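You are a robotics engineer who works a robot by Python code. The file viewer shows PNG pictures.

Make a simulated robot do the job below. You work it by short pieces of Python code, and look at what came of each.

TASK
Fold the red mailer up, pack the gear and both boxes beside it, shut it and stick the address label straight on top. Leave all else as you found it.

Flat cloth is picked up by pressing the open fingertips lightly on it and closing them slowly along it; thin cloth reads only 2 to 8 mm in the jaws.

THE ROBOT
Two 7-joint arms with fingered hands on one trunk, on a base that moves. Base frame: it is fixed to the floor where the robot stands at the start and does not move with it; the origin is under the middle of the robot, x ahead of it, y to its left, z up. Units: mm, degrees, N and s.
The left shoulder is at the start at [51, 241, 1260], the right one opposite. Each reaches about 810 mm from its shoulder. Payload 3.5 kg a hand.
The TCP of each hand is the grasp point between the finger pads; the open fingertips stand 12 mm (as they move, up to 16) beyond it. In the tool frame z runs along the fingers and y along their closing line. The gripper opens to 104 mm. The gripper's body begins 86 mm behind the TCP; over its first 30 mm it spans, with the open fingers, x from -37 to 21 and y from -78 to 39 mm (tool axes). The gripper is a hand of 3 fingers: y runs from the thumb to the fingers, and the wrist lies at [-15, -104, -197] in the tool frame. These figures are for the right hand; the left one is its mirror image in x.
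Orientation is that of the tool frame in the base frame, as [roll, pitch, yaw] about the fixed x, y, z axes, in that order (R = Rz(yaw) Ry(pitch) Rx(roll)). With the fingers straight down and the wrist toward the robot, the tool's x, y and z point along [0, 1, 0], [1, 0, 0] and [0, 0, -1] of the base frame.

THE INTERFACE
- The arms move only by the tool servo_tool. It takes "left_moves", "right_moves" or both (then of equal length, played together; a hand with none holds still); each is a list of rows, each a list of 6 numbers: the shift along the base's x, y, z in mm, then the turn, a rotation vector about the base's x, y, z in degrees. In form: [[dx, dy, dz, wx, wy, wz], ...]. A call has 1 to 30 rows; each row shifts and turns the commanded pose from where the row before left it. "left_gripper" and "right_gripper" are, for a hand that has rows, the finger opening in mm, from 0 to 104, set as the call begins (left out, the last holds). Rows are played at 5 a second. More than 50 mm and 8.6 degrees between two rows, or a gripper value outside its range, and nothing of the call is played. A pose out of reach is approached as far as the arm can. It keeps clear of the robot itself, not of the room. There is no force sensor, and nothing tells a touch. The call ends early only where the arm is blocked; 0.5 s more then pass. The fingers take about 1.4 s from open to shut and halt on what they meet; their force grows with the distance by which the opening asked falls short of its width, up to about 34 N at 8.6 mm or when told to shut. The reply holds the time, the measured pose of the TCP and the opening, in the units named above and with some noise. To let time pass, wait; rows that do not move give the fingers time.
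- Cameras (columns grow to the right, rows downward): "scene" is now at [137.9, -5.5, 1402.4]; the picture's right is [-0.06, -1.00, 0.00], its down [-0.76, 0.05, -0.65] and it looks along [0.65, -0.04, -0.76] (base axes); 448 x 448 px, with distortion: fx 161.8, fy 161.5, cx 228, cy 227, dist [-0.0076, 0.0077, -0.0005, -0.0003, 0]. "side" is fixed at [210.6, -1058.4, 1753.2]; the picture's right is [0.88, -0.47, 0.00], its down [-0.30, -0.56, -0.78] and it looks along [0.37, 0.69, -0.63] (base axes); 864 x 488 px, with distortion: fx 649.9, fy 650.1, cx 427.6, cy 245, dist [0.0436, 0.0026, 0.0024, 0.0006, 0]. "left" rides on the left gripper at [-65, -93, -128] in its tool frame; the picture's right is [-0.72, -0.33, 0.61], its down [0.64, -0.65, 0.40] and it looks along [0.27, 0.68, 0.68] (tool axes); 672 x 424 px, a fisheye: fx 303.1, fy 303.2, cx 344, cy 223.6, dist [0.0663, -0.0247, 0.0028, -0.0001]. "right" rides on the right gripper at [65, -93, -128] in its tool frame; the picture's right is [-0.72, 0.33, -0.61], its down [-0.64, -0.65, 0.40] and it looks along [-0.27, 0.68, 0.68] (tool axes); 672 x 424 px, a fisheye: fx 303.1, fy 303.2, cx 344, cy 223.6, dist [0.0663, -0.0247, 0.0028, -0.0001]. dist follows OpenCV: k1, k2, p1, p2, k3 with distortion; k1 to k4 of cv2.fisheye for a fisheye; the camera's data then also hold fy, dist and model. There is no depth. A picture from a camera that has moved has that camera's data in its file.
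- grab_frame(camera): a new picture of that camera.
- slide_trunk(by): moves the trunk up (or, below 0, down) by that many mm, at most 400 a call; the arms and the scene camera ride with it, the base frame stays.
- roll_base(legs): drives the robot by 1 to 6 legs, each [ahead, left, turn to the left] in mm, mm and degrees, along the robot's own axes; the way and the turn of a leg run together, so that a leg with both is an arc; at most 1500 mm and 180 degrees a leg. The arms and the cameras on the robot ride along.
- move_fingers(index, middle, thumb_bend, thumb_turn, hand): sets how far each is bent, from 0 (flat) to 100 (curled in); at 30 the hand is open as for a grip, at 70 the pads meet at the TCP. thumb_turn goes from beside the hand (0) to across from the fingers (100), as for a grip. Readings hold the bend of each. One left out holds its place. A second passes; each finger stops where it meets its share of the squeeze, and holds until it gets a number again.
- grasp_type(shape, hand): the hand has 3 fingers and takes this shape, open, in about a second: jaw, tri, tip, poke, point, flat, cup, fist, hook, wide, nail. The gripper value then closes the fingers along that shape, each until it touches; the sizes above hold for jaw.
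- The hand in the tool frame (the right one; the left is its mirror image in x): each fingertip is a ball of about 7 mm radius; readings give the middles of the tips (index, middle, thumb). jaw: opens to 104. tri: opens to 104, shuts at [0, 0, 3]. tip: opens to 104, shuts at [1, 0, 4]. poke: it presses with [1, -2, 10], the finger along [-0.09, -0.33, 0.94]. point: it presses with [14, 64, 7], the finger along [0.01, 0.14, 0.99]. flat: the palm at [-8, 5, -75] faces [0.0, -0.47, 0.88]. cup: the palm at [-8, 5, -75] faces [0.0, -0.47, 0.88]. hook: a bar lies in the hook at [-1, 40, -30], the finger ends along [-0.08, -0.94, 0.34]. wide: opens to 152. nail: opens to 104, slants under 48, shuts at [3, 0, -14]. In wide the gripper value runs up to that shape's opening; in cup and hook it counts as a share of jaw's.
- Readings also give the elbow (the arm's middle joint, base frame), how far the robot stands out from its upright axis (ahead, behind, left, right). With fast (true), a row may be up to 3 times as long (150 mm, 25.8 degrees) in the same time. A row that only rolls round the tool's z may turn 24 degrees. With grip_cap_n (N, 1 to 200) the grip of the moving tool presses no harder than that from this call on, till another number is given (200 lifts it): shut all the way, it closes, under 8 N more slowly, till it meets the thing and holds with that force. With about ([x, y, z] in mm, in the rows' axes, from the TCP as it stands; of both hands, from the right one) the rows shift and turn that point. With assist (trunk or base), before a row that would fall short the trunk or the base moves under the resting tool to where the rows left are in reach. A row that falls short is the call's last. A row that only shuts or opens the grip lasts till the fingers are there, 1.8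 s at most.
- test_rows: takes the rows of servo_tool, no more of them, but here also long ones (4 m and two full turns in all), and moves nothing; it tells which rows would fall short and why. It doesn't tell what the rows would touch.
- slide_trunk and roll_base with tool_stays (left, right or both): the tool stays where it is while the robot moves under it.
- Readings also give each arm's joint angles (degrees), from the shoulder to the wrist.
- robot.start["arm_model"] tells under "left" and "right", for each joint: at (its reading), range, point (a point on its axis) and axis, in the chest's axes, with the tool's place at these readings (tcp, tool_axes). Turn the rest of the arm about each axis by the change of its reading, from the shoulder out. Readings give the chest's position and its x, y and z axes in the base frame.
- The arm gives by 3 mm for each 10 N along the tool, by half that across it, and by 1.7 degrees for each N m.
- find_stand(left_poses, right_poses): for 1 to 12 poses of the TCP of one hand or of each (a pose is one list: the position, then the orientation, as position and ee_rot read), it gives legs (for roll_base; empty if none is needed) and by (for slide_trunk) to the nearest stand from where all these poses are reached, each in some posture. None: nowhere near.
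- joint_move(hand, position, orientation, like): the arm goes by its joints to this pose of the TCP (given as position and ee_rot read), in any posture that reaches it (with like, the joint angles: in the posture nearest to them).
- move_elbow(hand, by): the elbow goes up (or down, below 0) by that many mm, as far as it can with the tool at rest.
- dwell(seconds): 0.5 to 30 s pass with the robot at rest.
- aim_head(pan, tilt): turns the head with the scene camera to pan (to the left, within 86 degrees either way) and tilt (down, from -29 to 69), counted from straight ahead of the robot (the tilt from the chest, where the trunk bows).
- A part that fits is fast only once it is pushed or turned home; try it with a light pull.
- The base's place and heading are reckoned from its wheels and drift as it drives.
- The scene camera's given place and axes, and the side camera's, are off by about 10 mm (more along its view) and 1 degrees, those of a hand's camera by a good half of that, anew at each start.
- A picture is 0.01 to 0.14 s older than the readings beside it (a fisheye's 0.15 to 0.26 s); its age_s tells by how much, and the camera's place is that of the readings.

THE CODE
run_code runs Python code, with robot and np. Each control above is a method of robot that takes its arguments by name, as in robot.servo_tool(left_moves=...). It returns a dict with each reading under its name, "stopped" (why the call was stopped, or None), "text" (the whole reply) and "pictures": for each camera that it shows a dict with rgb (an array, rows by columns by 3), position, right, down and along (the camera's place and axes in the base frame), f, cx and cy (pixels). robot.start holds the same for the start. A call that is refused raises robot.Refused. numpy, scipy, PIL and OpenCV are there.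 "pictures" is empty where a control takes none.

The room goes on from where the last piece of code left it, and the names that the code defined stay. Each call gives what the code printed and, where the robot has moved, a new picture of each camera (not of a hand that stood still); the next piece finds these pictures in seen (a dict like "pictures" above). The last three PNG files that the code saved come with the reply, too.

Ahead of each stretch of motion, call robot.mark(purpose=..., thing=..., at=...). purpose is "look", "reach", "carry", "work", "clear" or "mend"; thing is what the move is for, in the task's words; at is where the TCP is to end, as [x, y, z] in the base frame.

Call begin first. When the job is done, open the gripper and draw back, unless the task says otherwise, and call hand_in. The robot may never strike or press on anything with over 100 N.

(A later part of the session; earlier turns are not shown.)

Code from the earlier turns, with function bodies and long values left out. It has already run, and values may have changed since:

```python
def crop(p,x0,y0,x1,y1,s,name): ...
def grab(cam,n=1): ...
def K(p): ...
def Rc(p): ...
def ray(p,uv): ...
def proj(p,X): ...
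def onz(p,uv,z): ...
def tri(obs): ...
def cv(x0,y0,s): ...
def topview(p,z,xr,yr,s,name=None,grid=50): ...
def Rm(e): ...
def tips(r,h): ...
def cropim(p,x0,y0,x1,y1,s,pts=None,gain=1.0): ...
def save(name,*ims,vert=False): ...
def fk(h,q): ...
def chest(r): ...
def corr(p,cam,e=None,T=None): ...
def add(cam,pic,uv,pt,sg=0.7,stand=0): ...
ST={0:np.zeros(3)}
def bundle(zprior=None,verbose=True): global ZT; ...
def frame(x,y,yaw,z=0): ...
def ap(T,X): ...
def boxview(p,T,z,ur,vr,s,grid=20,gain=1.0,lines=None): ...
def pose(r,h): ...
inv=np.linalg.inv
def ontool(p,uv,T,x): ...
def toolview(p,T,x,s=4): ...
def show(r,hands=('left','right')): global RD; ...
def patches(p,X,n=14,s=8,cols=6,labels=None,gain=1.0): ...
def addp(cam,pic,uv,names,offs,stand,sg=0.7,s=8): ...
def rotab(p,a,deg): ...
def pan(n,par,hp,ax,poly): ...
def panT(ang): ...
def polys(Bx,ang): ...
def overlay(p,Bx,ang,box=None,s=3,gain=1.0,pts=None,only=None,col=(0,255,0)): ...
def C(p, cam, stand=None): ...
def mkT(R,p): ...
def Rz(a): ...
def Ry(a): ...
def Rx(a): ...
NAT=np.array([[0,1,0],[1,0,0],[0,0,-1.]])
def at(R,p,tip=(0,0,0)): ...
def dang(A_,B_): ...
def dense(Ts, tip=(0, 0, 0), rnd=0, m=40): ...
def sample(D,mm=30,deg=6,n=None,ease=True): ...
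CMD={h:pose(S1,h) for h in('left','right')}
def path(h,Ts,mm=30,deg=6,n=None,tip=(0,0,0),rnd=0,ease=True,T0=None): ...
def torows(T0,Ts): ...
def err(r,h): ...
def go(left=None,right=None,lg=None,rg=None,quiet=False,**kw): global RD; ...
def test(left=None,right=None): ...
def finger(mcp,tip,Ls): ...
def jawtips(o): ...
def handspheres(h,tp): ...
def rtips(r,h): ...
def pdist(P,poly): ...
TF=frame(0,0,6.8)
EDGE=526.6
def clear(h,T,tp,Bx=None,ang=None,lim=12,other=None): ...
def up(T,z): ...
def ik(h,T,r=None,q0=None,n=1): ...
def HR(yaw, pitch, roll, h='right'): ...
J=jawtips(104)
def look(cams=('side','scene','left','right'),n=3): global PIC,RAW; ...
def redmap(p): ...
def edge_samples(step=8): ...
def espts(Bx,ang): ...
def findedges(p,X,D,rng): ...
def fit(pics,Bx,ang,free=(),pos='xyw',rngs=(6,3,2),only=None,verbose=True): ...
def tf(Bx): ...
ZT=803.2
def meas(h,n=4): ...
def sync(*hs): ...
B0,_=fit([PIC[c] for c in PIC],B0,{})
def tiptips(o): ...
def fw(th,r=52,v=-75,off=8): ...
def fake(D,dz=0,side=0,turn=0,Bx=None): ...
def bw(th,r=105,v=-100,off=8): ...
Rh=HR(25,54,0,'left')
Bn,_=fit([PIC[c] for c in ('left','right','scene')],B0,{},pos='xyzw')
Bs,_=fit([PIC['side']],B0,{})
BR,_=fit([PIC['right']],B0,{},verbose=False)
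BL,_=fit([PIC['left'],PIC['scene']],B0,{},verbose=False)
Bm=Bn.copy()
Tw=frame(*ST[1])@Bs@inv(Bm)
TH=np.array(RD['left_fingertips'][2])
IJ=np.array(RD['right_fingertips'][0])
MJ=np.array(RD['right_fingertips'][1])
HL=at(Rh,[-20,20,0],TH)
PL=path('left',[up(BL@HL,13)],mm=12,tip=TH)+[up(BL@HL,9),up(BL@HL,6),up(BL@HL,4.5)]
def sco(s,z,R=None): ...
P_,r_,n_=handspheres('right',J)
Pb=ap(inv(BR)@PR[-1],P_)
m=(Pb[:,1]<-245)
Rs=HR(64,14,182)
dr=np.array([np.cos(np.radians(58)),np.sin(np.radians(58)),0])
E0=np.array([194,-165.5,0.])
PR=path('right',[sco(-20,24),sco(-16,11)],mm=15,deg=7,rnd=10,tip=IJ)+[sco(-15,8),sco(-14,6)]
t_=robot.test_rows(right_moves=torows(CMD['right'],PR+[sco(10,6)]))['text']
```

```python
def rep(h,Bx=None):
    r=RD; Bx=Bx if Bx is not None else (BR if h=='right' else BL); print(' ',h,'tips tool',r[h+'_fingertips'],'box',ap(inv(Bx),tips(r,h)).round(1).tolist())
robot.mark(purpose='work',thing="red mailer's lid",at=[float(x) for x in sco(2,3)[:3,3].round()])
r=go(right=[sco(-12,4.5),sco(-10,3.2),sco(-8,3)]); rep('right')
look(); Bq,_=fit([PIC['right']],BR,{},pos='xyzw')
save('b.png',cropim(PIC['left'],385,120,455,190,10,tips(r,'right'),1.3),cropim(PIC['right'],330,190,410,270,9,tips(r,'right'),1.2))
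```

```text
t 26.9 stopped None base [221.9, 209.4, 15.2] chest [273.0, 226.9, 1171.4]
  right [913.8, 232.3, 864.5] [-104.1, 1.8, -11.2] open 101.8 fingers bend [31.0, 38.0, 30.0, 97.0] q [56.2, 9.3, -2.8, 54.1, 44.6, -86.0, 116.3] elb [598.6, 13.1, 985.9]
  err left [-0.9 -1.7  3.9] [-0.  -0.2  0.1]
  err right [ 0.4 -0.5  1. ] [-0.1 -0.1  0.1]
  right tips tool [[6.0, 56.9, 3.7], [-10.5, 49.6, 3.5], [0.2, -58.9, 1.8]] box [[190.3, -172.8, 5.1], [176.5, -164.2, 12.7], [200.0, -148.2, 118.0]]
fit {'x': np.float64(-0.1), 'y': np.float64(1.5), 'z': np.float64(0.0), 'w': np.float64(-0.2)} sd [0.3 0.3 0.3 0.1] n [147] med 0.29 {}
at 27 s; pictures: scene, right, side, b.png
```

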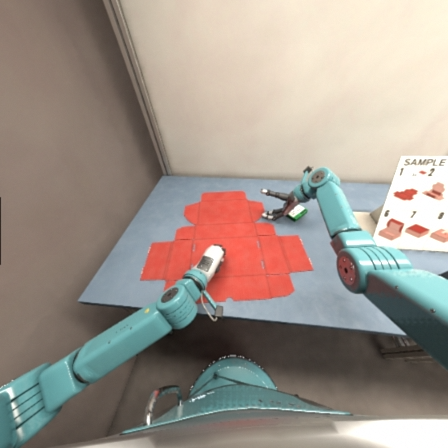

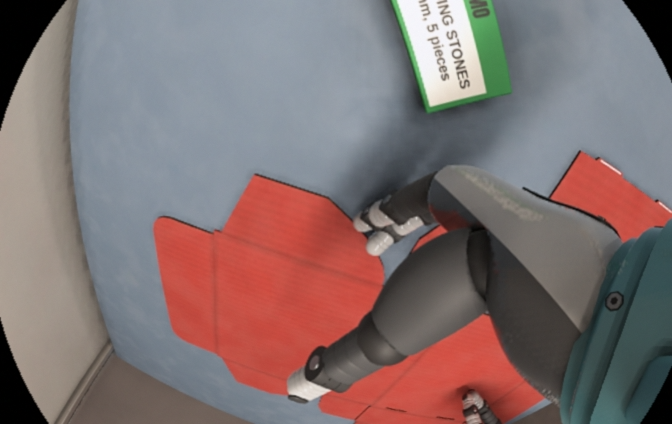

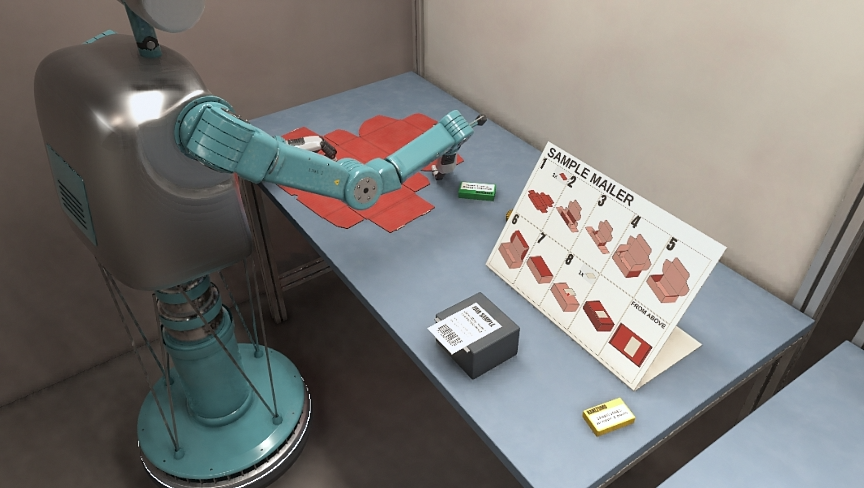

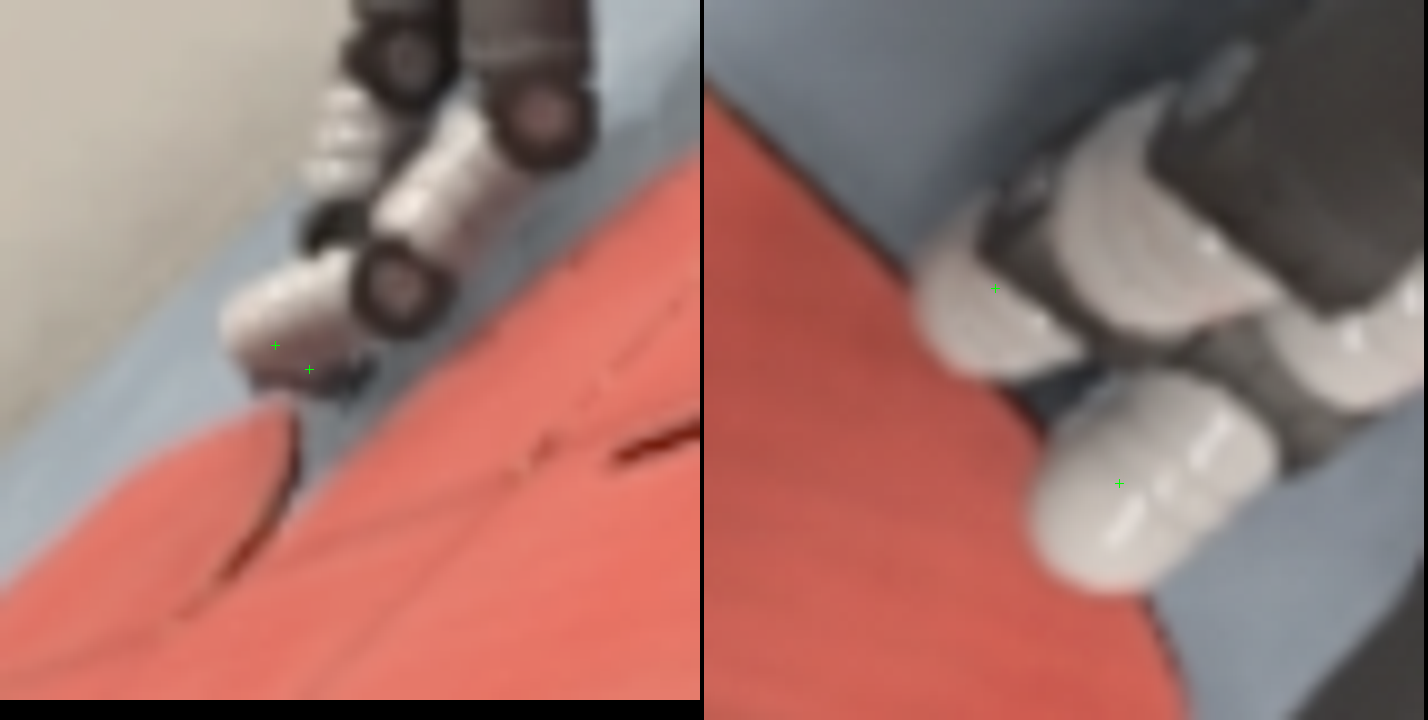

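```python
r=go(right=[sco(-5,2.8),sco(-2,2.6),sco(1,2.6),sco(3,2.6),sco(3,2.6)]); rep('right'); rep('left')
look(); Bq,a=fit([PIC['right']],BR,{},pos='xyw',free=['dustR']); Bq2,a=fit([PIC['scene'],PIC['side']],Bm,{},pos='xyw')
save('b.png',cropim(PIC['left'],385,120,455,190,10,tips(r,'right'),1.3),cropim(PIC['right'],330,190,410,270,9,tips(r,'right'),1.2))
```

```text
t 28.0 stopped None base [221.9, 209.4, 15.2] chest [273.8, 227.7, 1172.1]
  right [915.6, 241.3, 863.7] [-104.3, 1.8, -11.3] open 101.5 fingers bend [31.0, 38.0, 30.0, 97.0] q [57.2, 8.3, -3.4, 52.4, 43.9, -85.1, 116.5] elb [599.2, 26.0, 992.4]
  err left [-0.   0.8  3.7] [-0.1 -0.3  0.1]
  err right [-1.  -2.   0.6] [-0.3 -0.1  0. ]
  right tips tool [[6.0, 56.9, 3.7], [-10.5, 49.6, 3.5], [0.2, -58.9, 1.8]] box [[194.3, -164.8, 4.3], [180.5, -156.1, 11.9], [204.2, -139.8, 117.1]]
  left tips tool [[-0.7, 8.3, 4.4], [9.4, -4.7, -47.4], [-0.2, -9.2, 2.9]] box [[-6.4, 13.3, 18.3], [-39.5, 39.7, 52.3], [-19.8, 20.0, 9.1]]
fit {'x': np.float64(1.7), 'y': np.float64(2.7), 'w': np.float64(0.6), 'dustR': np.float64(-0.2)} sd [0.3 0.3 0.1 0.7] n [136] med 0.26 {'dustR': np.float64(-0.2)}
fit {'x': np.float64(-0.8), 'y': np.float64(1.2), 'w': np.float64(0.7)} sd [0.4 0.5 0.1] n [232, 282] med 0.38 {}
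at 28 s; pictures: scene, right, side, b.png
```

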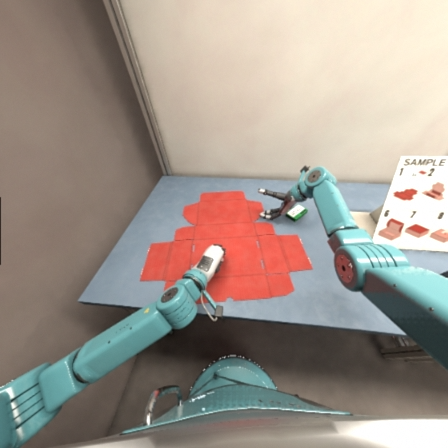

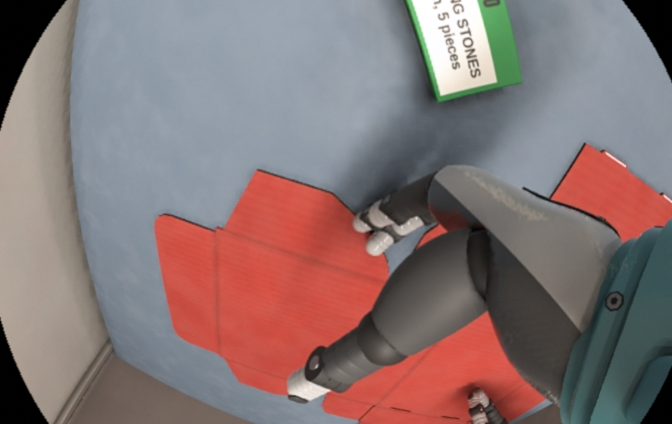

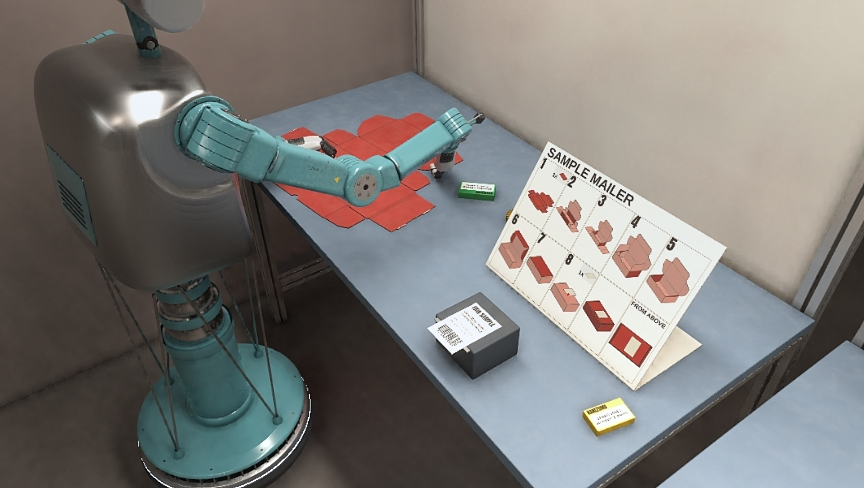

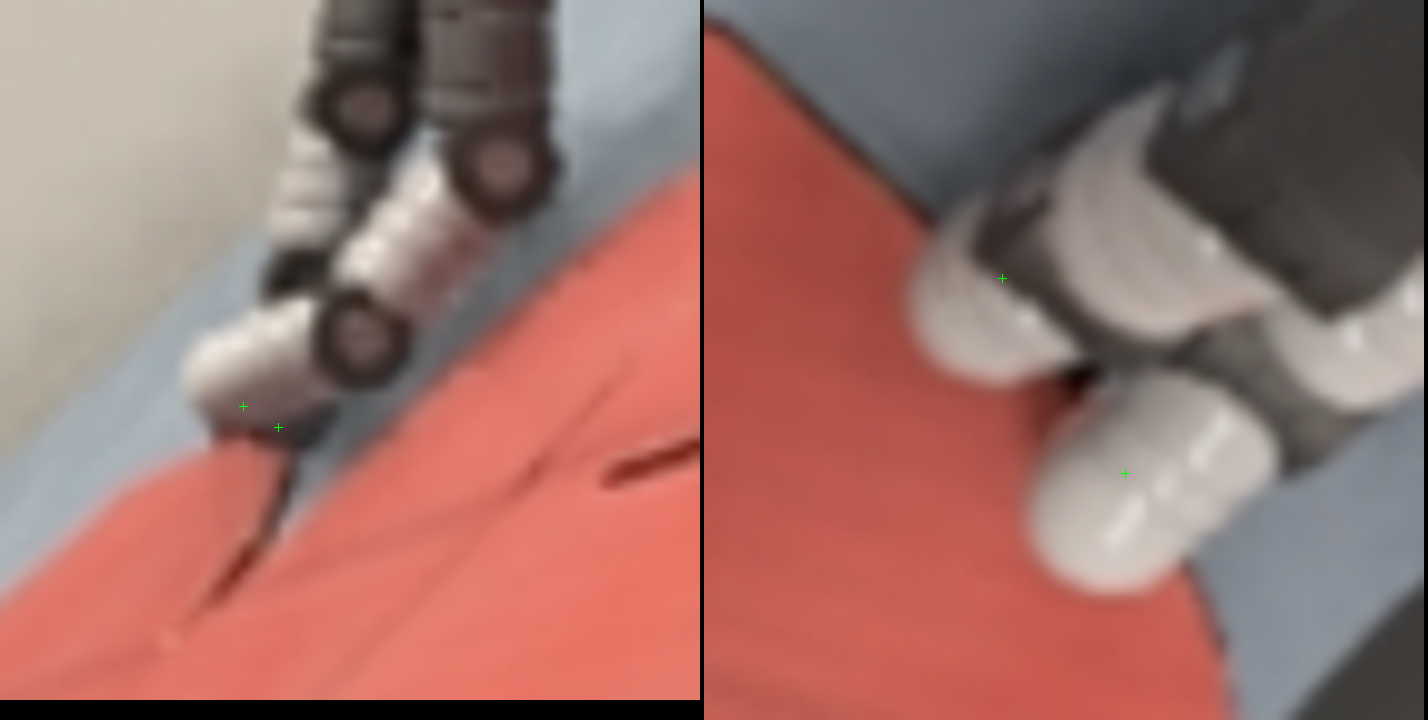

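```python
r=go(right=[sco(4.5,4),sco(6,7),sco(7.5,11),sco(9,15)]); rep('right')
look(); Bq,a=fit([PIC['right']],Bq,{},pos='xyw',free=['dustR'],rngs=(10,5,2))
save('b.png',cropim(PIC['left'],375,120,455,200,9,tips(r,'right'),1.3),cropim(PIC['right'],300,170,410,280,7,tips(r,'right'),1.2))
```

```text
t 29.3 stopped None base [221.9, 209.4, 15.2] chest [274.1, 228.0, 1172.0]
  right [917.0, 250.4, 876.1] [-104.0, 1.8, -11.4] open 103.2 fingers bend [30.0, 38.0, 30.0, 97.0] q [58.5, 7.6, -3.6, 52.3, 43.5, -85.6, 117.6] elb [603.1, 29.9, 994.7]
  err left [0.1 1.3 3.5] [-0.  -0.2  0.1]
  err right [-1.3  1.3  0.6] [-0.  -0.1 -0.1]
  right tips tool [[6.2, 58.6, 2.8], [-10.5, 49.6, 3.5], [0.2, -58.9, 1.8]] box [[197.7, -157.3, 15.2], [184.3, -147.4, 24.3], [207.9, -131.7, 129.6]]
fit {'x': np.float64(-1.6), 'y': np.float64(-0.2), 'w': np.float64(0.8), 'dustR': np.float64(1.2)} sd [0.3 0.3 0.1 0.7] n [149] med 0.33 {'dustR': np.float64(1.2)}
at 29 s; pictures: scene, right, side, b.png
```

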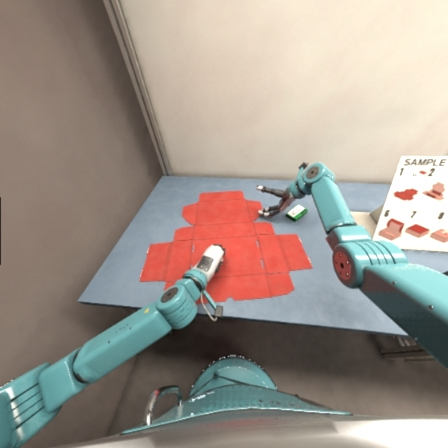

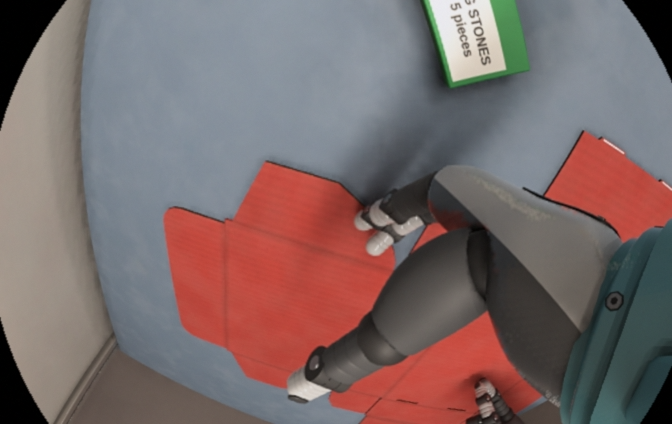

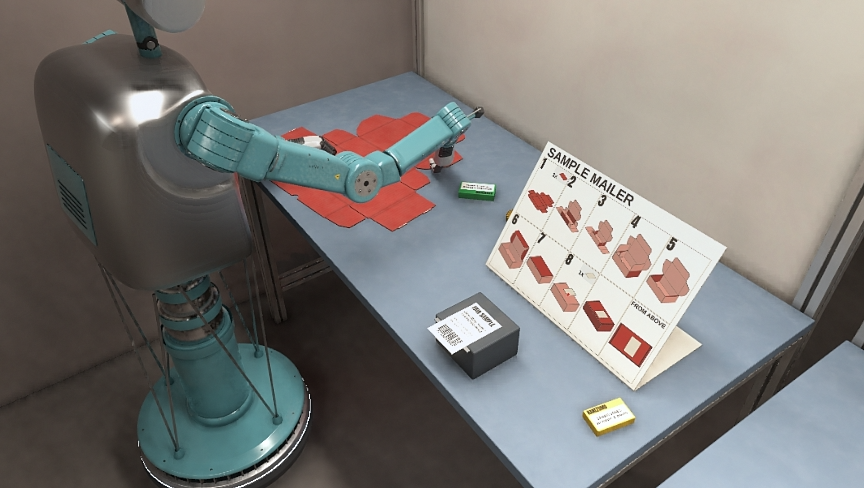

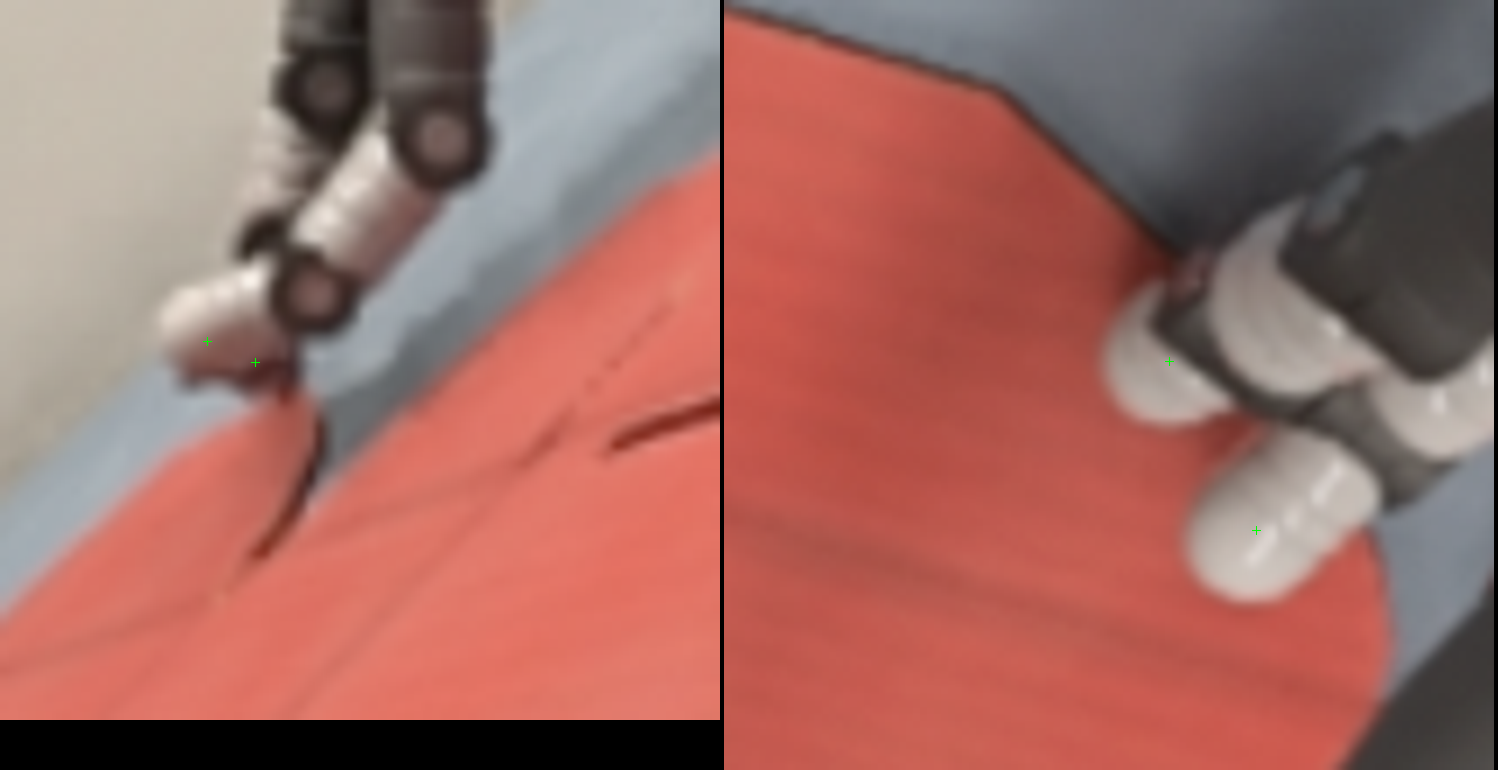

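```python
BR,_=fit([PIC['right']],Bq,{}); Bm,_=fit([PIC['scene'],PIC['side']],Bq2,{}); BL,_=fit([PIC['left'],PIC['scene']],Bm,{}); print(tf(BR),tf(Bm),tf(BL))
sync('right')
Rn=HR(10,80,0,'left'); TH=np.array([0.3,-10,3.5])
def lt(u,z,v=243): return BL@at(Rn,[u,v,z],TH)
PL=path('left',[up(CMD['left'],22),lt(60,45,200),lt(94,22),lt(93,10)],tip=TH,rnd=20,mm=35)+[lt(91,5.5),lt(88,3.5),lt(84,3.5)]
Rs2=HR(66,20,186)
def rt_(u,z,v=-162): return BR@at(Rs2,[u,v,z],IJ)
PR=path('right',[rt_(167,16),rt_(163,8)],tip=IJ,rnd=6,mm=12)+[rt_(161,4.5),rt_(159,2.8),rt_(156,2.8)]
test(PL,PR); print(len(PL),len(PR)); print(clear('right',PR[-1],rtips(RD,'right'),BR,{},lim=8),clear('left',PL[-1],rtips(RD,'left'),BL,{},lim=8))
q,e,pts=ik('left',PL[-1]); print(ap(inv(TF),pts).round())
```

```text
fit {'x': np.float64(0.1), 'y': np.float64(-0.0), 'w': np.float64(0.1)} sd [0.3 0.3 0.1] n [149] med 0.38 {}
fit {'x': np.float64(0.4), 'y': np.float64(1.2), 'w': np.float64(0.7)} sd [0.4 0.5 0.1] n [232, 282] med 0.36 {}
fit {'x': np.float64(0.1), 'y': np.float64(-1.3), 'w': np.float64(0.1)} sd [0.3 0.7 0.1] n [83, 231] med 0.43 {}
(array([722. , 257.1, 803.2]), array([0.  , 0.  , 9.77])) (array([718.8, 256.4, 803.2]), array([0.  , 0.  , 9.76])) (array([719.2, 255.1, 803.2]), array([0.  , 0.  , 9.84]))
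sync right [-1.3  1.3  0.6] 0.17
left every row is in reach
left fingertips at the last pose, as now bent (base frame): [[713.0, 597.0, 811.0], [691.0, 604.0, 859.0], [695.0, 595.0, 809.0]]
right every row is in reach
right fingertips at the last pose, as now bent (base frame): [[883.0, 227.0, 805.0], [868.0, 234.0, 816.0], [894.0, 265.0, 916.0]]
13 7
{'table': (-2, 'index3'), 'ebR': (1, 'index3')} {'table': (-2, 'thumb3'), 'inL': (1, 'thumb3')}
[[ 293.  368. 1169.]
 [ 283.  435. 1169.]
 [ 307.  505. 1117.]
 [ 387.  658.  993.]
 [ 475.  628.  980.]
 [ 633.  524.  988.]
 [ 673.  524.  950.]]
at 29 s; pictures: scene, side
```

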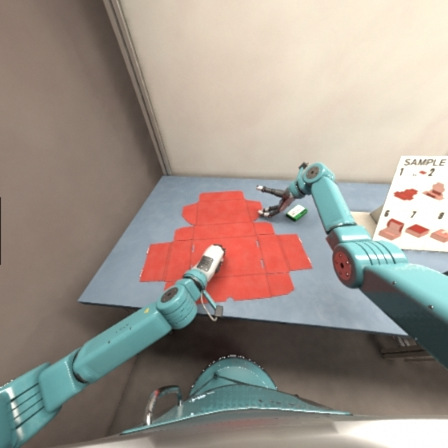

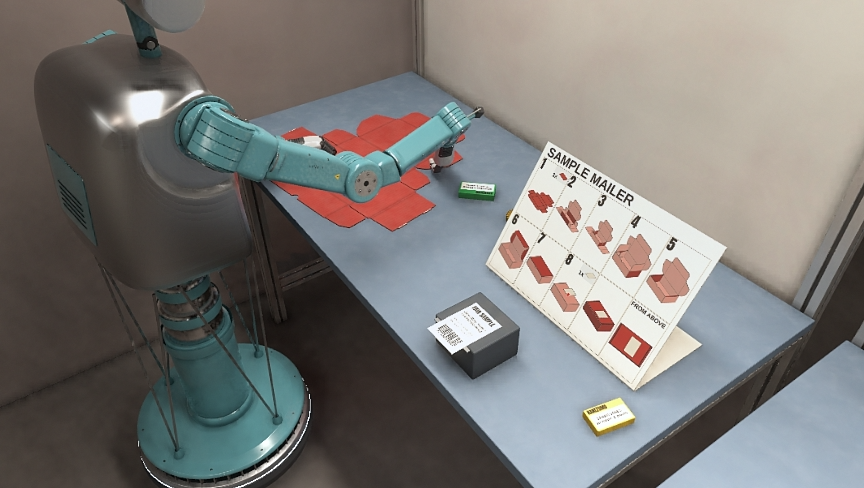

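```python
save('w.png',boxview(PIC['scene'],TF,0,(-300,700),(300,1100),0.8,grid=50,gain=1.8))
robot.mark(purpose='reach',thing='red mailer',at=[float(x) for x in PL[-1][:3,3].round()])
PR=[CMD['right']]*(len(PL)-len(PR))+PR
r=go(left=PL,right=PR); rep('left'); rep('right')
look(); save('b.png',cropim(PIC['left'],280,200,440,360,5,tips(r,'left'),1.3),cropim(PIC['right'],310,170,440,300,6,tips(r,'right'),1.2))
```

```text
t 32.8 stopped None base [221.9, 209.4, 15.2] chest [274.0, 227.8, 1172.5]
  left [704.1, 595.2, 813.1] [170.0, 0.4, 96.6] open 3.4 tip bend [68.0, 93.0, 69.0, 100.0] q [40.5, 46.5, -46.1, 104.0, 25.2, -55.0, 41.1] elb [304.3, 695.9, 988.8]
  right [884.6, 243.4, 863.2] [-109.8, 5.5, -9.7] open 100.1 fingers bend [32.0, 38.0, 30.0, 97.0] q [55.9, 11.0, -11.3, 58.7, 47.4, -91.0, 124.6] elb [598.0, 13.1, 987.1]
  err left [ 0.1 -0.9  1.2] [-0.4 -0.  -0. ]
  err right [ 0.1 -2.9  1.2] [ 0.3 -0.2 -0.2]
  left tips tool [[-0.7, 8.3, 4.4], [9.4, -4.7, -47.4], [0.6, -9.3, 2.8]] box [[101.5, 237.9, 7.0], [81.9, 252.0, 55.7], [84.4, 242.2, 5.5]]
  right tips tool [[6.0, 55.9, 4.0], [-10.5, 49.6, 3.5], [0.2, -58.9, 1.8]] box [[156.1, -163.8, 5.7], [142.6, -155.3, 13.4], [176.6, -132.8, 114.5]]
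at 33 s; pictures: scene, right, left, side, w.png, b.png
```

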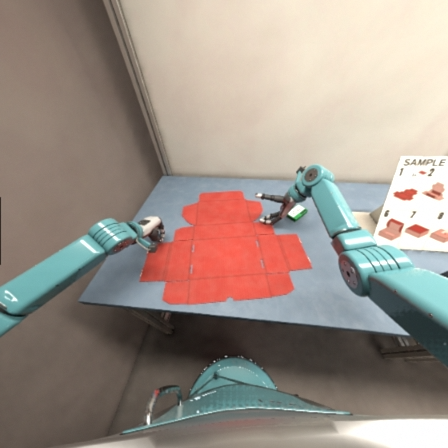

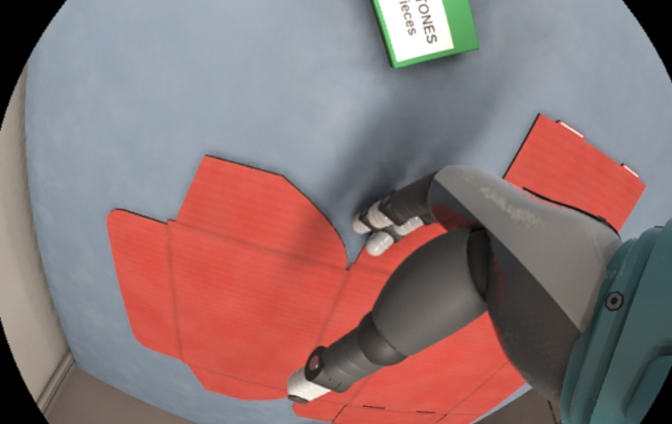

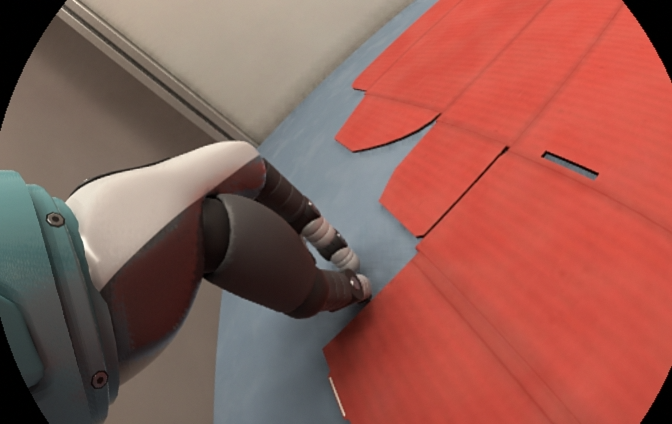

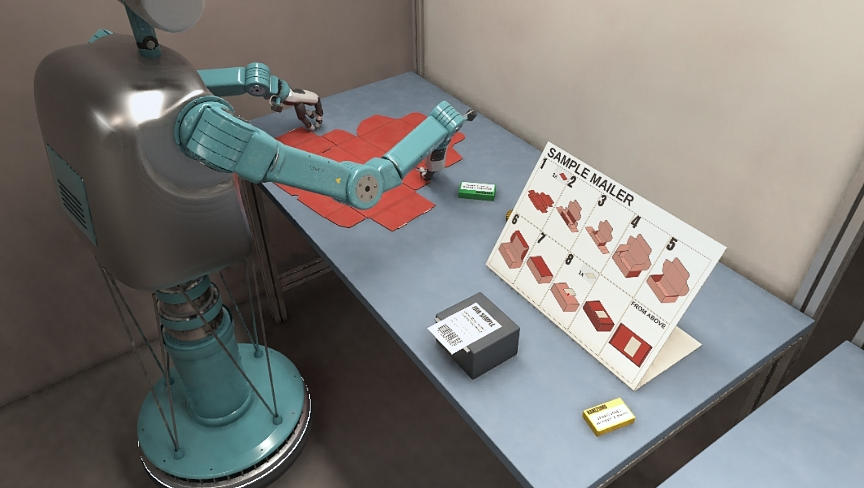

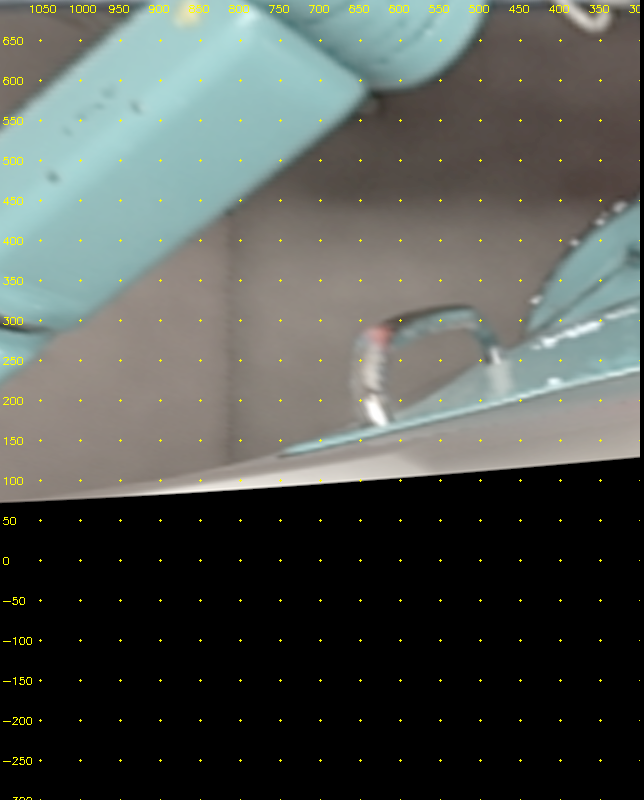

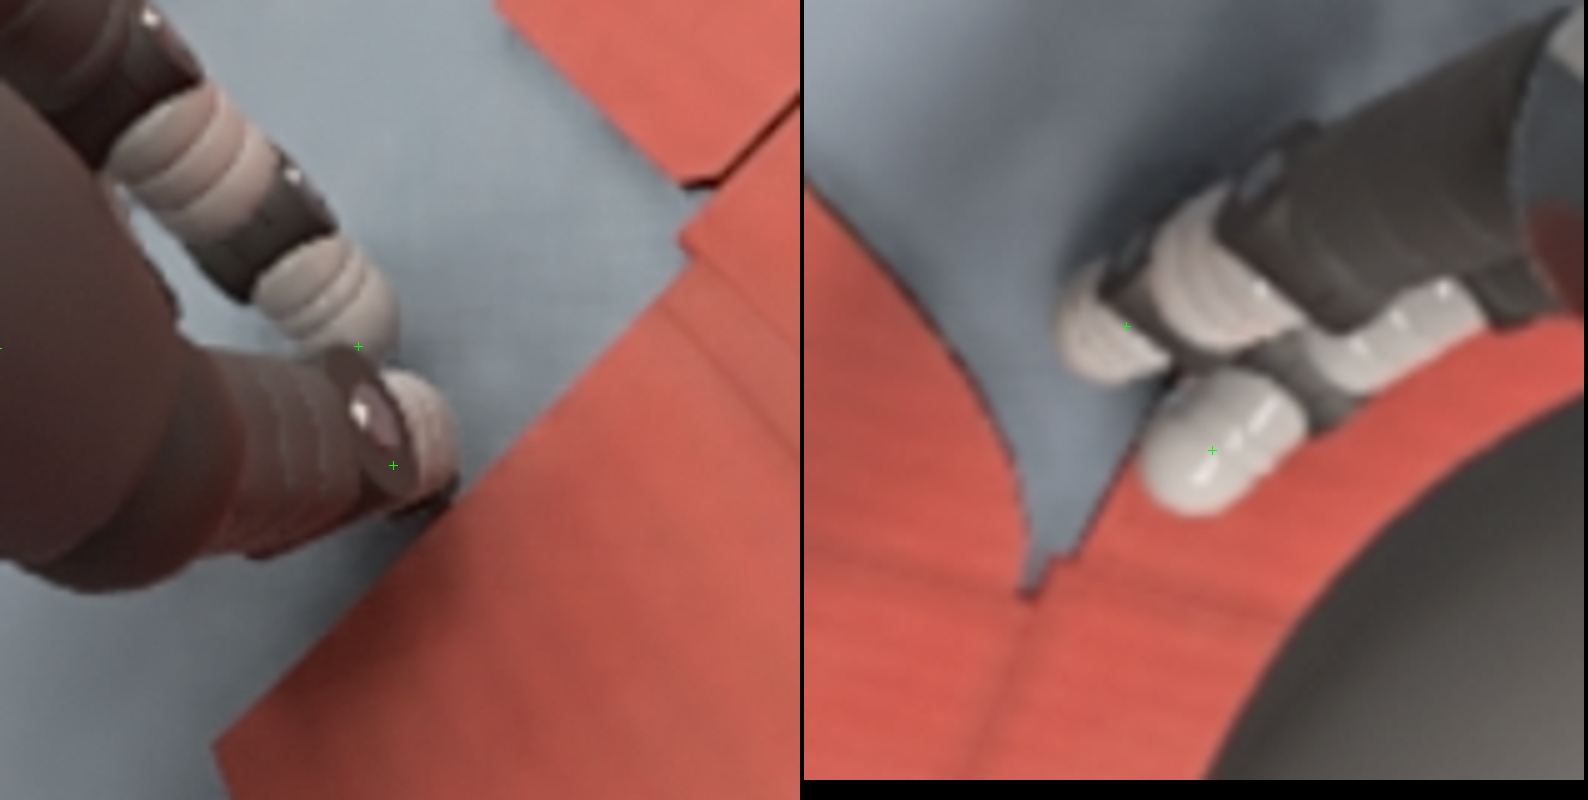

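```python
def robotframe(r):
    ax=r['chest axes']; x,y,_=r['robot x, y, heading']; return frame(x,y,np.degrees(np.arctan2(-ax[1][0],ax[1][1])))
def legto(RBt,r=None):
    tg=inv(robotframe(r or RD))@RBt; dx,dy=tg[:2,3]; dth=np.degrees(np.arctan2(tg[1,0],tg[0,0])); k=1 if abs(dth)<1e-3 else np.radians(dth/2)/np.sin(np.radians(dth/2))
    return [float(x) for x in (Rz(-dth/2)@[dx,dy,0])[:2]*k]+[float(dth)]
B1=TF@frame(EDGE+38,212,0,ZT)
leg=legto(B1@frame(-3.5,0,0)@inv(Bm)@robotframe(RD)); print(leg)
robot.mark(purpose='carry',thing='red mailer',at=[float(x) for x in (B1@inv(Bm)@CMD['left'])[:3,3].round()])
r=robot.roll_base(legs=[leg]); show(r); rep('left',B1); rep('right',B1)
look(); save('a.png',overlay(PIC['scene'],B1,{},s=6))
```

```text
[-161.13080333203152, 47.05651063044053, -9.758050144479414]
t 34.5 stopped None base [57.1, 231.4, 5.4] chest [108.5, 235.5, 1173.2]
  left [596.3, 525.8, 814.8] [170.0, 0.3, 86.8] open 4.3 tip bend [68.0, 93.0, 69.0, 100.0] q [40.5, 46.5, -46.1, 104.0, 25.2, -55.0, 41.1] elb [219.7, 692.6, 987.0]
  right [714.8, 148.7, 862.1] [-109.9, 5.8, -19.4] open 100.1 fingers bend [32.0, 38.0, 30.0, 97.0] q [55.9, 11.0, -11.3, 58.7, 47.4, -91.1, 124.7] elb [391.7, -29.1, 987.4]
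  left tips tool [[-0.7, 8.3, 4.4], [9.4, -4.7, -47.4], [0.6, -9.3, 2.8]] box [[98.4, 237.2, 8.7], [78.8, 251.2, 57.4], [81.3, 241.6, 7.2]]
  right tips tool [[6.0, 55.9, 4.0], [-10.5, 49.6, 3.5], [0.2, -58.9, 1.8]] box [[156.5, -162.9, 4.6], [143.1, -154.4, 12.4], [177.5, -132.0, 113.4]]
at 34 s; pictures: scene, right, left, side, a.png
```

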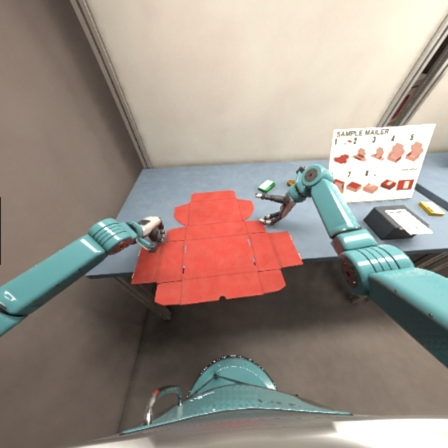

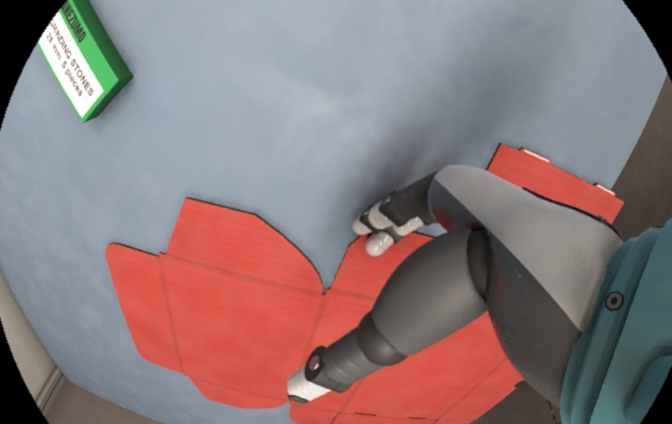

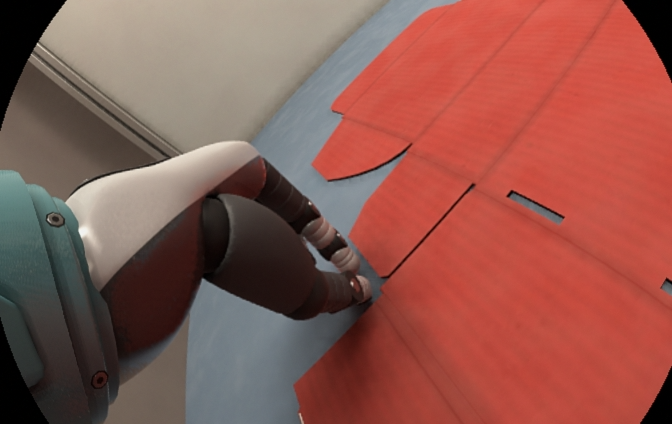

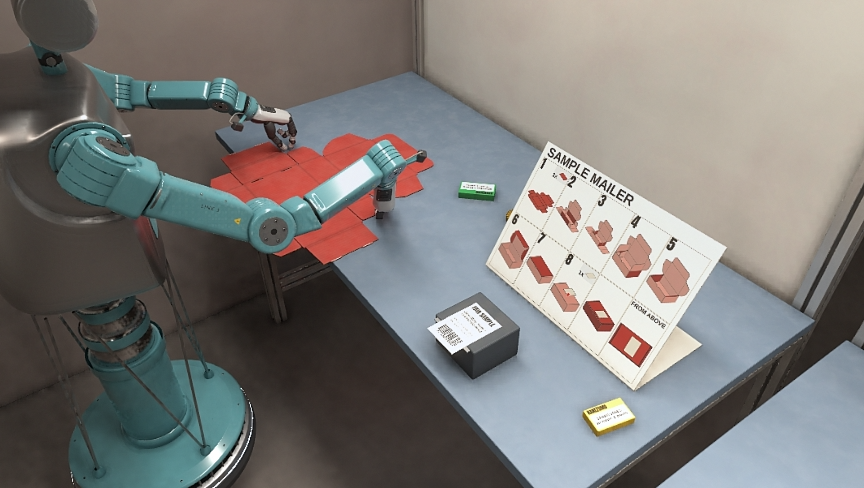

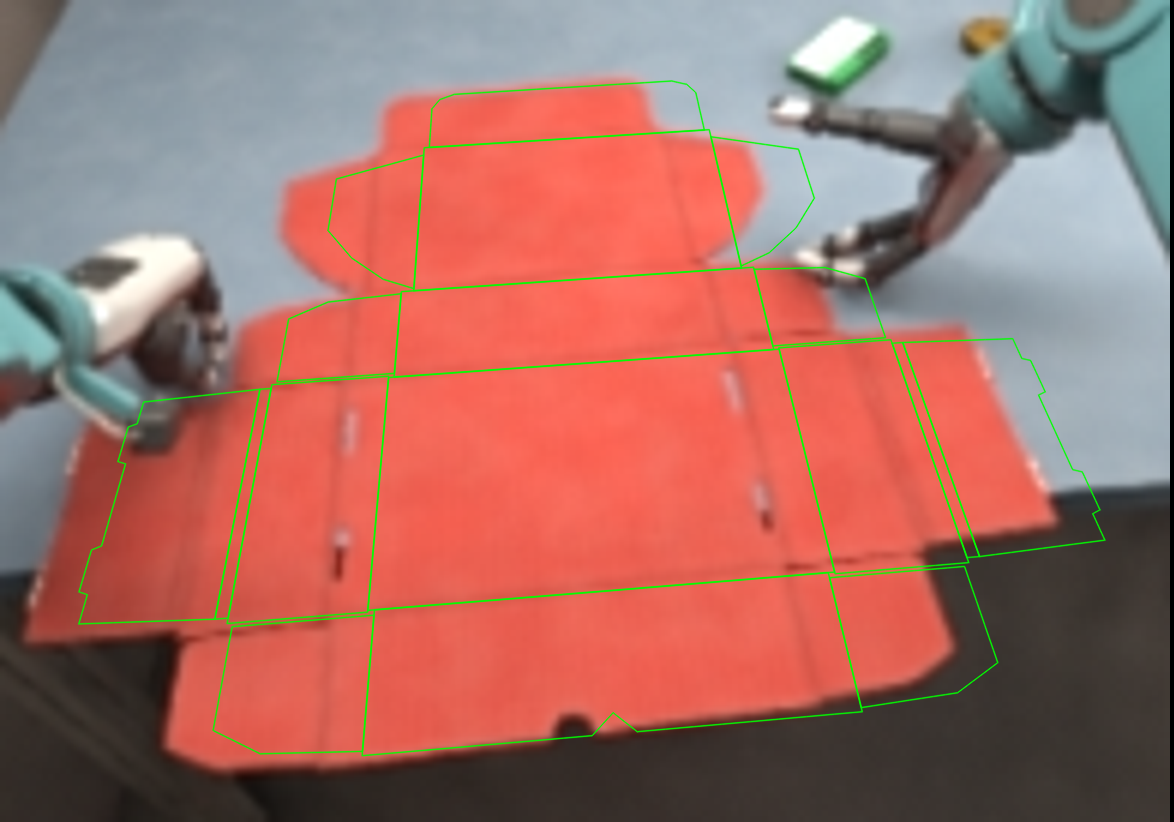

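```python
sync('left','right')
Bg=B1@frame(0,27,1)
Bm,a=fit([PIC['scene']],Bg,{},rngs=(8,4,2)); print(tf(Bm))
BR,a=fit([PIC['right']],Bm,{},rngs=(10,4,2)); print(tf(BR))
BL,a=fit([PIC['left']],Bm,{},rngs=(10,4,2)); print(tf(BL))
Bs,a=fit([PIC['side']],Bm,{},rngs=(8,4,2),free=['front']); print(tf(Bs))
save('a.png',boxview(PIC['scene'],Bm,-2,(-180,20),(-440,440),1.7),boxview(PIC['right'],BR,-2,(-180,20),(-440,440),1.7),boxview(PIC['side'],Bs,-2,(-180,20),(-440,440),1.7),vert=True)
```

```text
sync left [-107.7  -70.3    2.9] 9.85
sync right [-1.697e+02 -9.760e+01  1.000e-01] 9.93
fit {'x': np.float64(-3.1), 'y': np.float64(-1.0), 'w': np.float64(1.2)} sd [0.6 1.1 0.2] n [210] med 0.49 {}
(array([561.6, 237.9, 803.2]), array([0.  , 0.  , 2.24]))
fit {'x': np.float64(9.9), 'y': np.float64(1.7), 'w': np.float64(0.1)} sd [0.3 0.3 0.1] n [137] med 0.39 {}
(array([571.4, 240. , 803.2]), array([0.  , 0.  , 2.31]))
fit {'x': np.float64(10.6), 'y': np.float64(0.9), 'w': np.float64(-0.3)} sd [0.8 0.5 0.1] n [89] med 0.32 {}
(array([572.1, 239.2, 803.2]), array([0.  , 0.  , 1.98]))
fit {'x': np.float64(10.0), 'y': np.float64(3.1), 'w': np.float64(-0.1), 'front': np.float64(6.7)} sd [0.6 0.9 0.2 2.3] n [226] med 0.44 {'front': np.float64(6.7)}
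(array([571.4, 241.4, 803.2]), array([0.  , 0.  , 2.12]))
at 34 s; pictures: a.png
```

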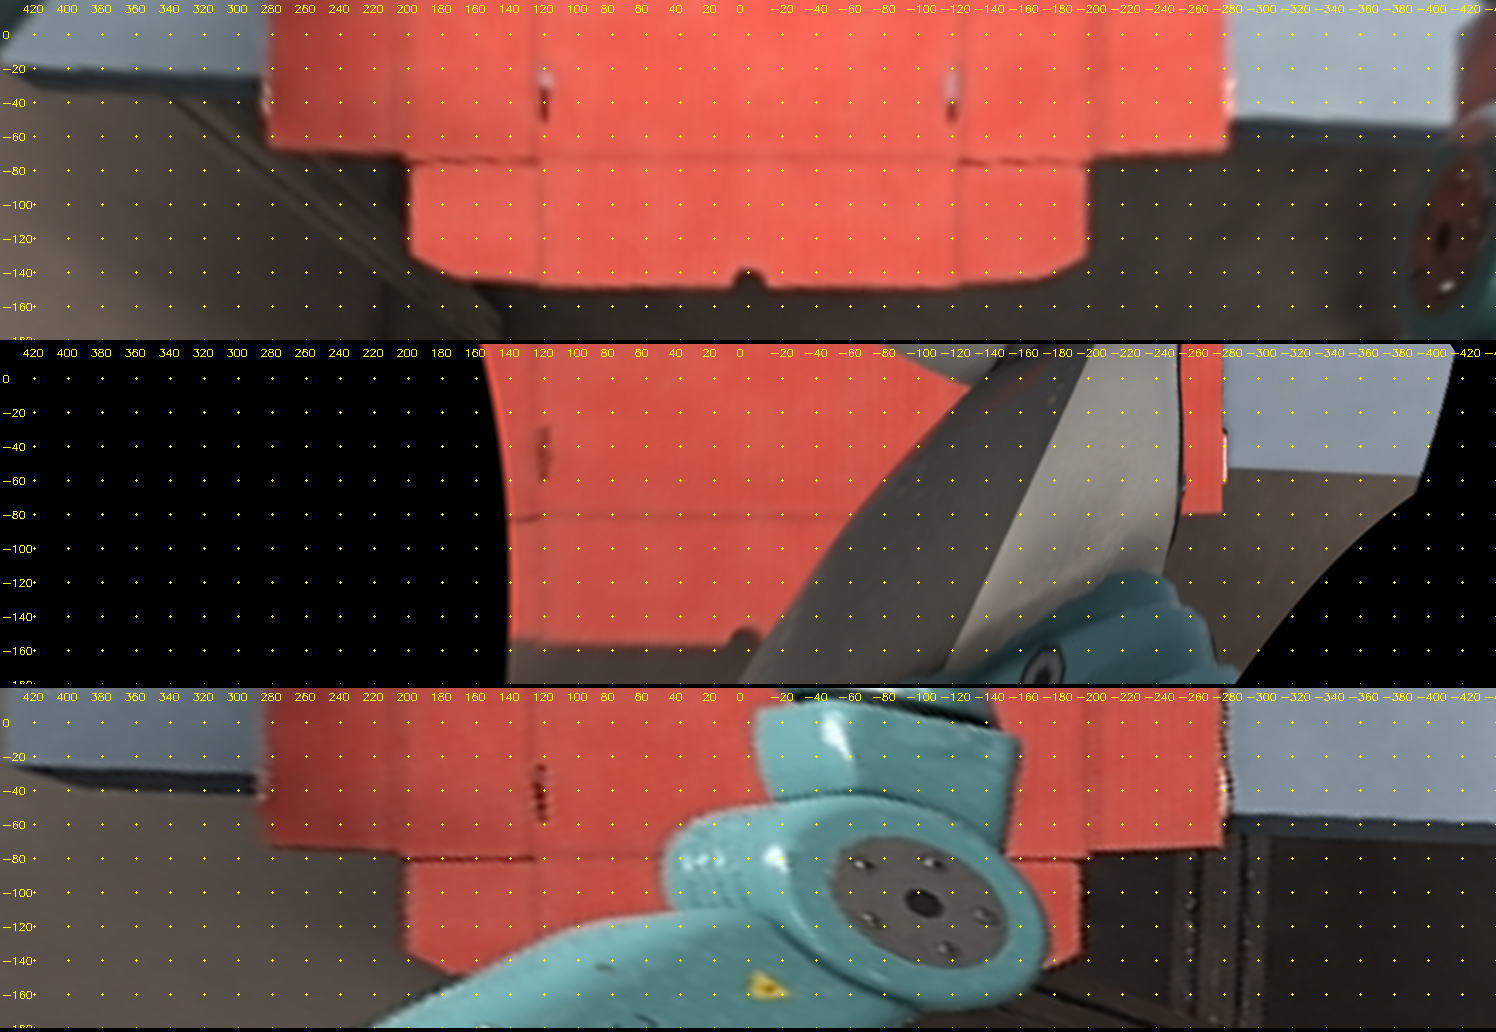

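```python
Bm=BL.copy(); Bm[:3,3]=(BL[:3,3]+BR[:3,3])/2; EDGE=530.
Tw=frame(*ST[2])@Bs@inv(Bm); ST[3]=np.array([Tw[0,3],Tw[1,3],np.degrees(np.arctan2(Tw[1,0],Tw[0,0]))]); STAND=3; print(ST[3])
HL=mkT(NAT,[-9.5,15,0])
def rock(a): return TF@rotab([EDGE,0,ZT-2],[0,-1,0],a)@inv(TF)
PL=path('left',[up(CMD['left'],25),up(BL@mkT(NAT,[20,110,0]),50),up(BL@HL,30),up(BL@HL,14)],rnd=25,mm=30)+[up(BL@HL,10),up(BL@HL,7.8),up(BL@HL,7.8)]
H0=PL[-1]; PL+=[rock(a)@H0 for a in (1.5,4,7,10,13,15)]
Ri=HR(78,20,150)
PR=path('right',[up(CMD['right'],12),BR@at(Ri,[190,-215,24],MJ),BR@at(Ri,[188,-212,16],MJ)],tip=MJ,rnd=10,mm=15,deg=6)
test(PL,PR); print(len(PL),len(PR))
print([clear('left',T,tiptips(min(104,15*i+4)),BL,{},lim=5) for i,T in enumerate(PL[:14])])
print(clear('right',PR[-1],J,rock(15)@BR,{},lim=25),clear('right',PR[-1],J,rock(6)@BR,{},lim=25))
```

```text
[-1.01428    -3.79287868  0.46164913]
left every row is in reach
left fingertips at the last pose, as now bent (base frame): [[534.0, 318.0, 817.0], [507.0, 324.0, 863.0], [517.0, 316.0, 813.0]]
right every row is in reach
right fingertips at the last pose, as now bent (base frame): [[773.0, 128.0, 830.0], [754.0, 128.0, 828.0], [711.0, 162.0, 921.0]]
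19 10
[{}, {}, {}, {}, {}, {}, {}, {}, {}, {'floor': (4, 'thumb3')}, {'table': (2, 'index3'), 'floor': (0, 'thumb3'), 'front': (4, 'thumb3')}, {'table': (0, 'index3'), 'floor': (-2, 'thumb3'), 'front': (3, 'thumb3')}, {'table': (0, 'index3'), 'floor': (-2, 'thumb3'), 'front': (3, 'thumb3')}, {'table': (2, 'index3'), 'floor': (-3, 'thumb3'), 'front': (2, 'thumb3')}]
{'table': (11, 'middle3')} {'table': (11, 'middle3')}
at 34 s; pictures: scene, side
```

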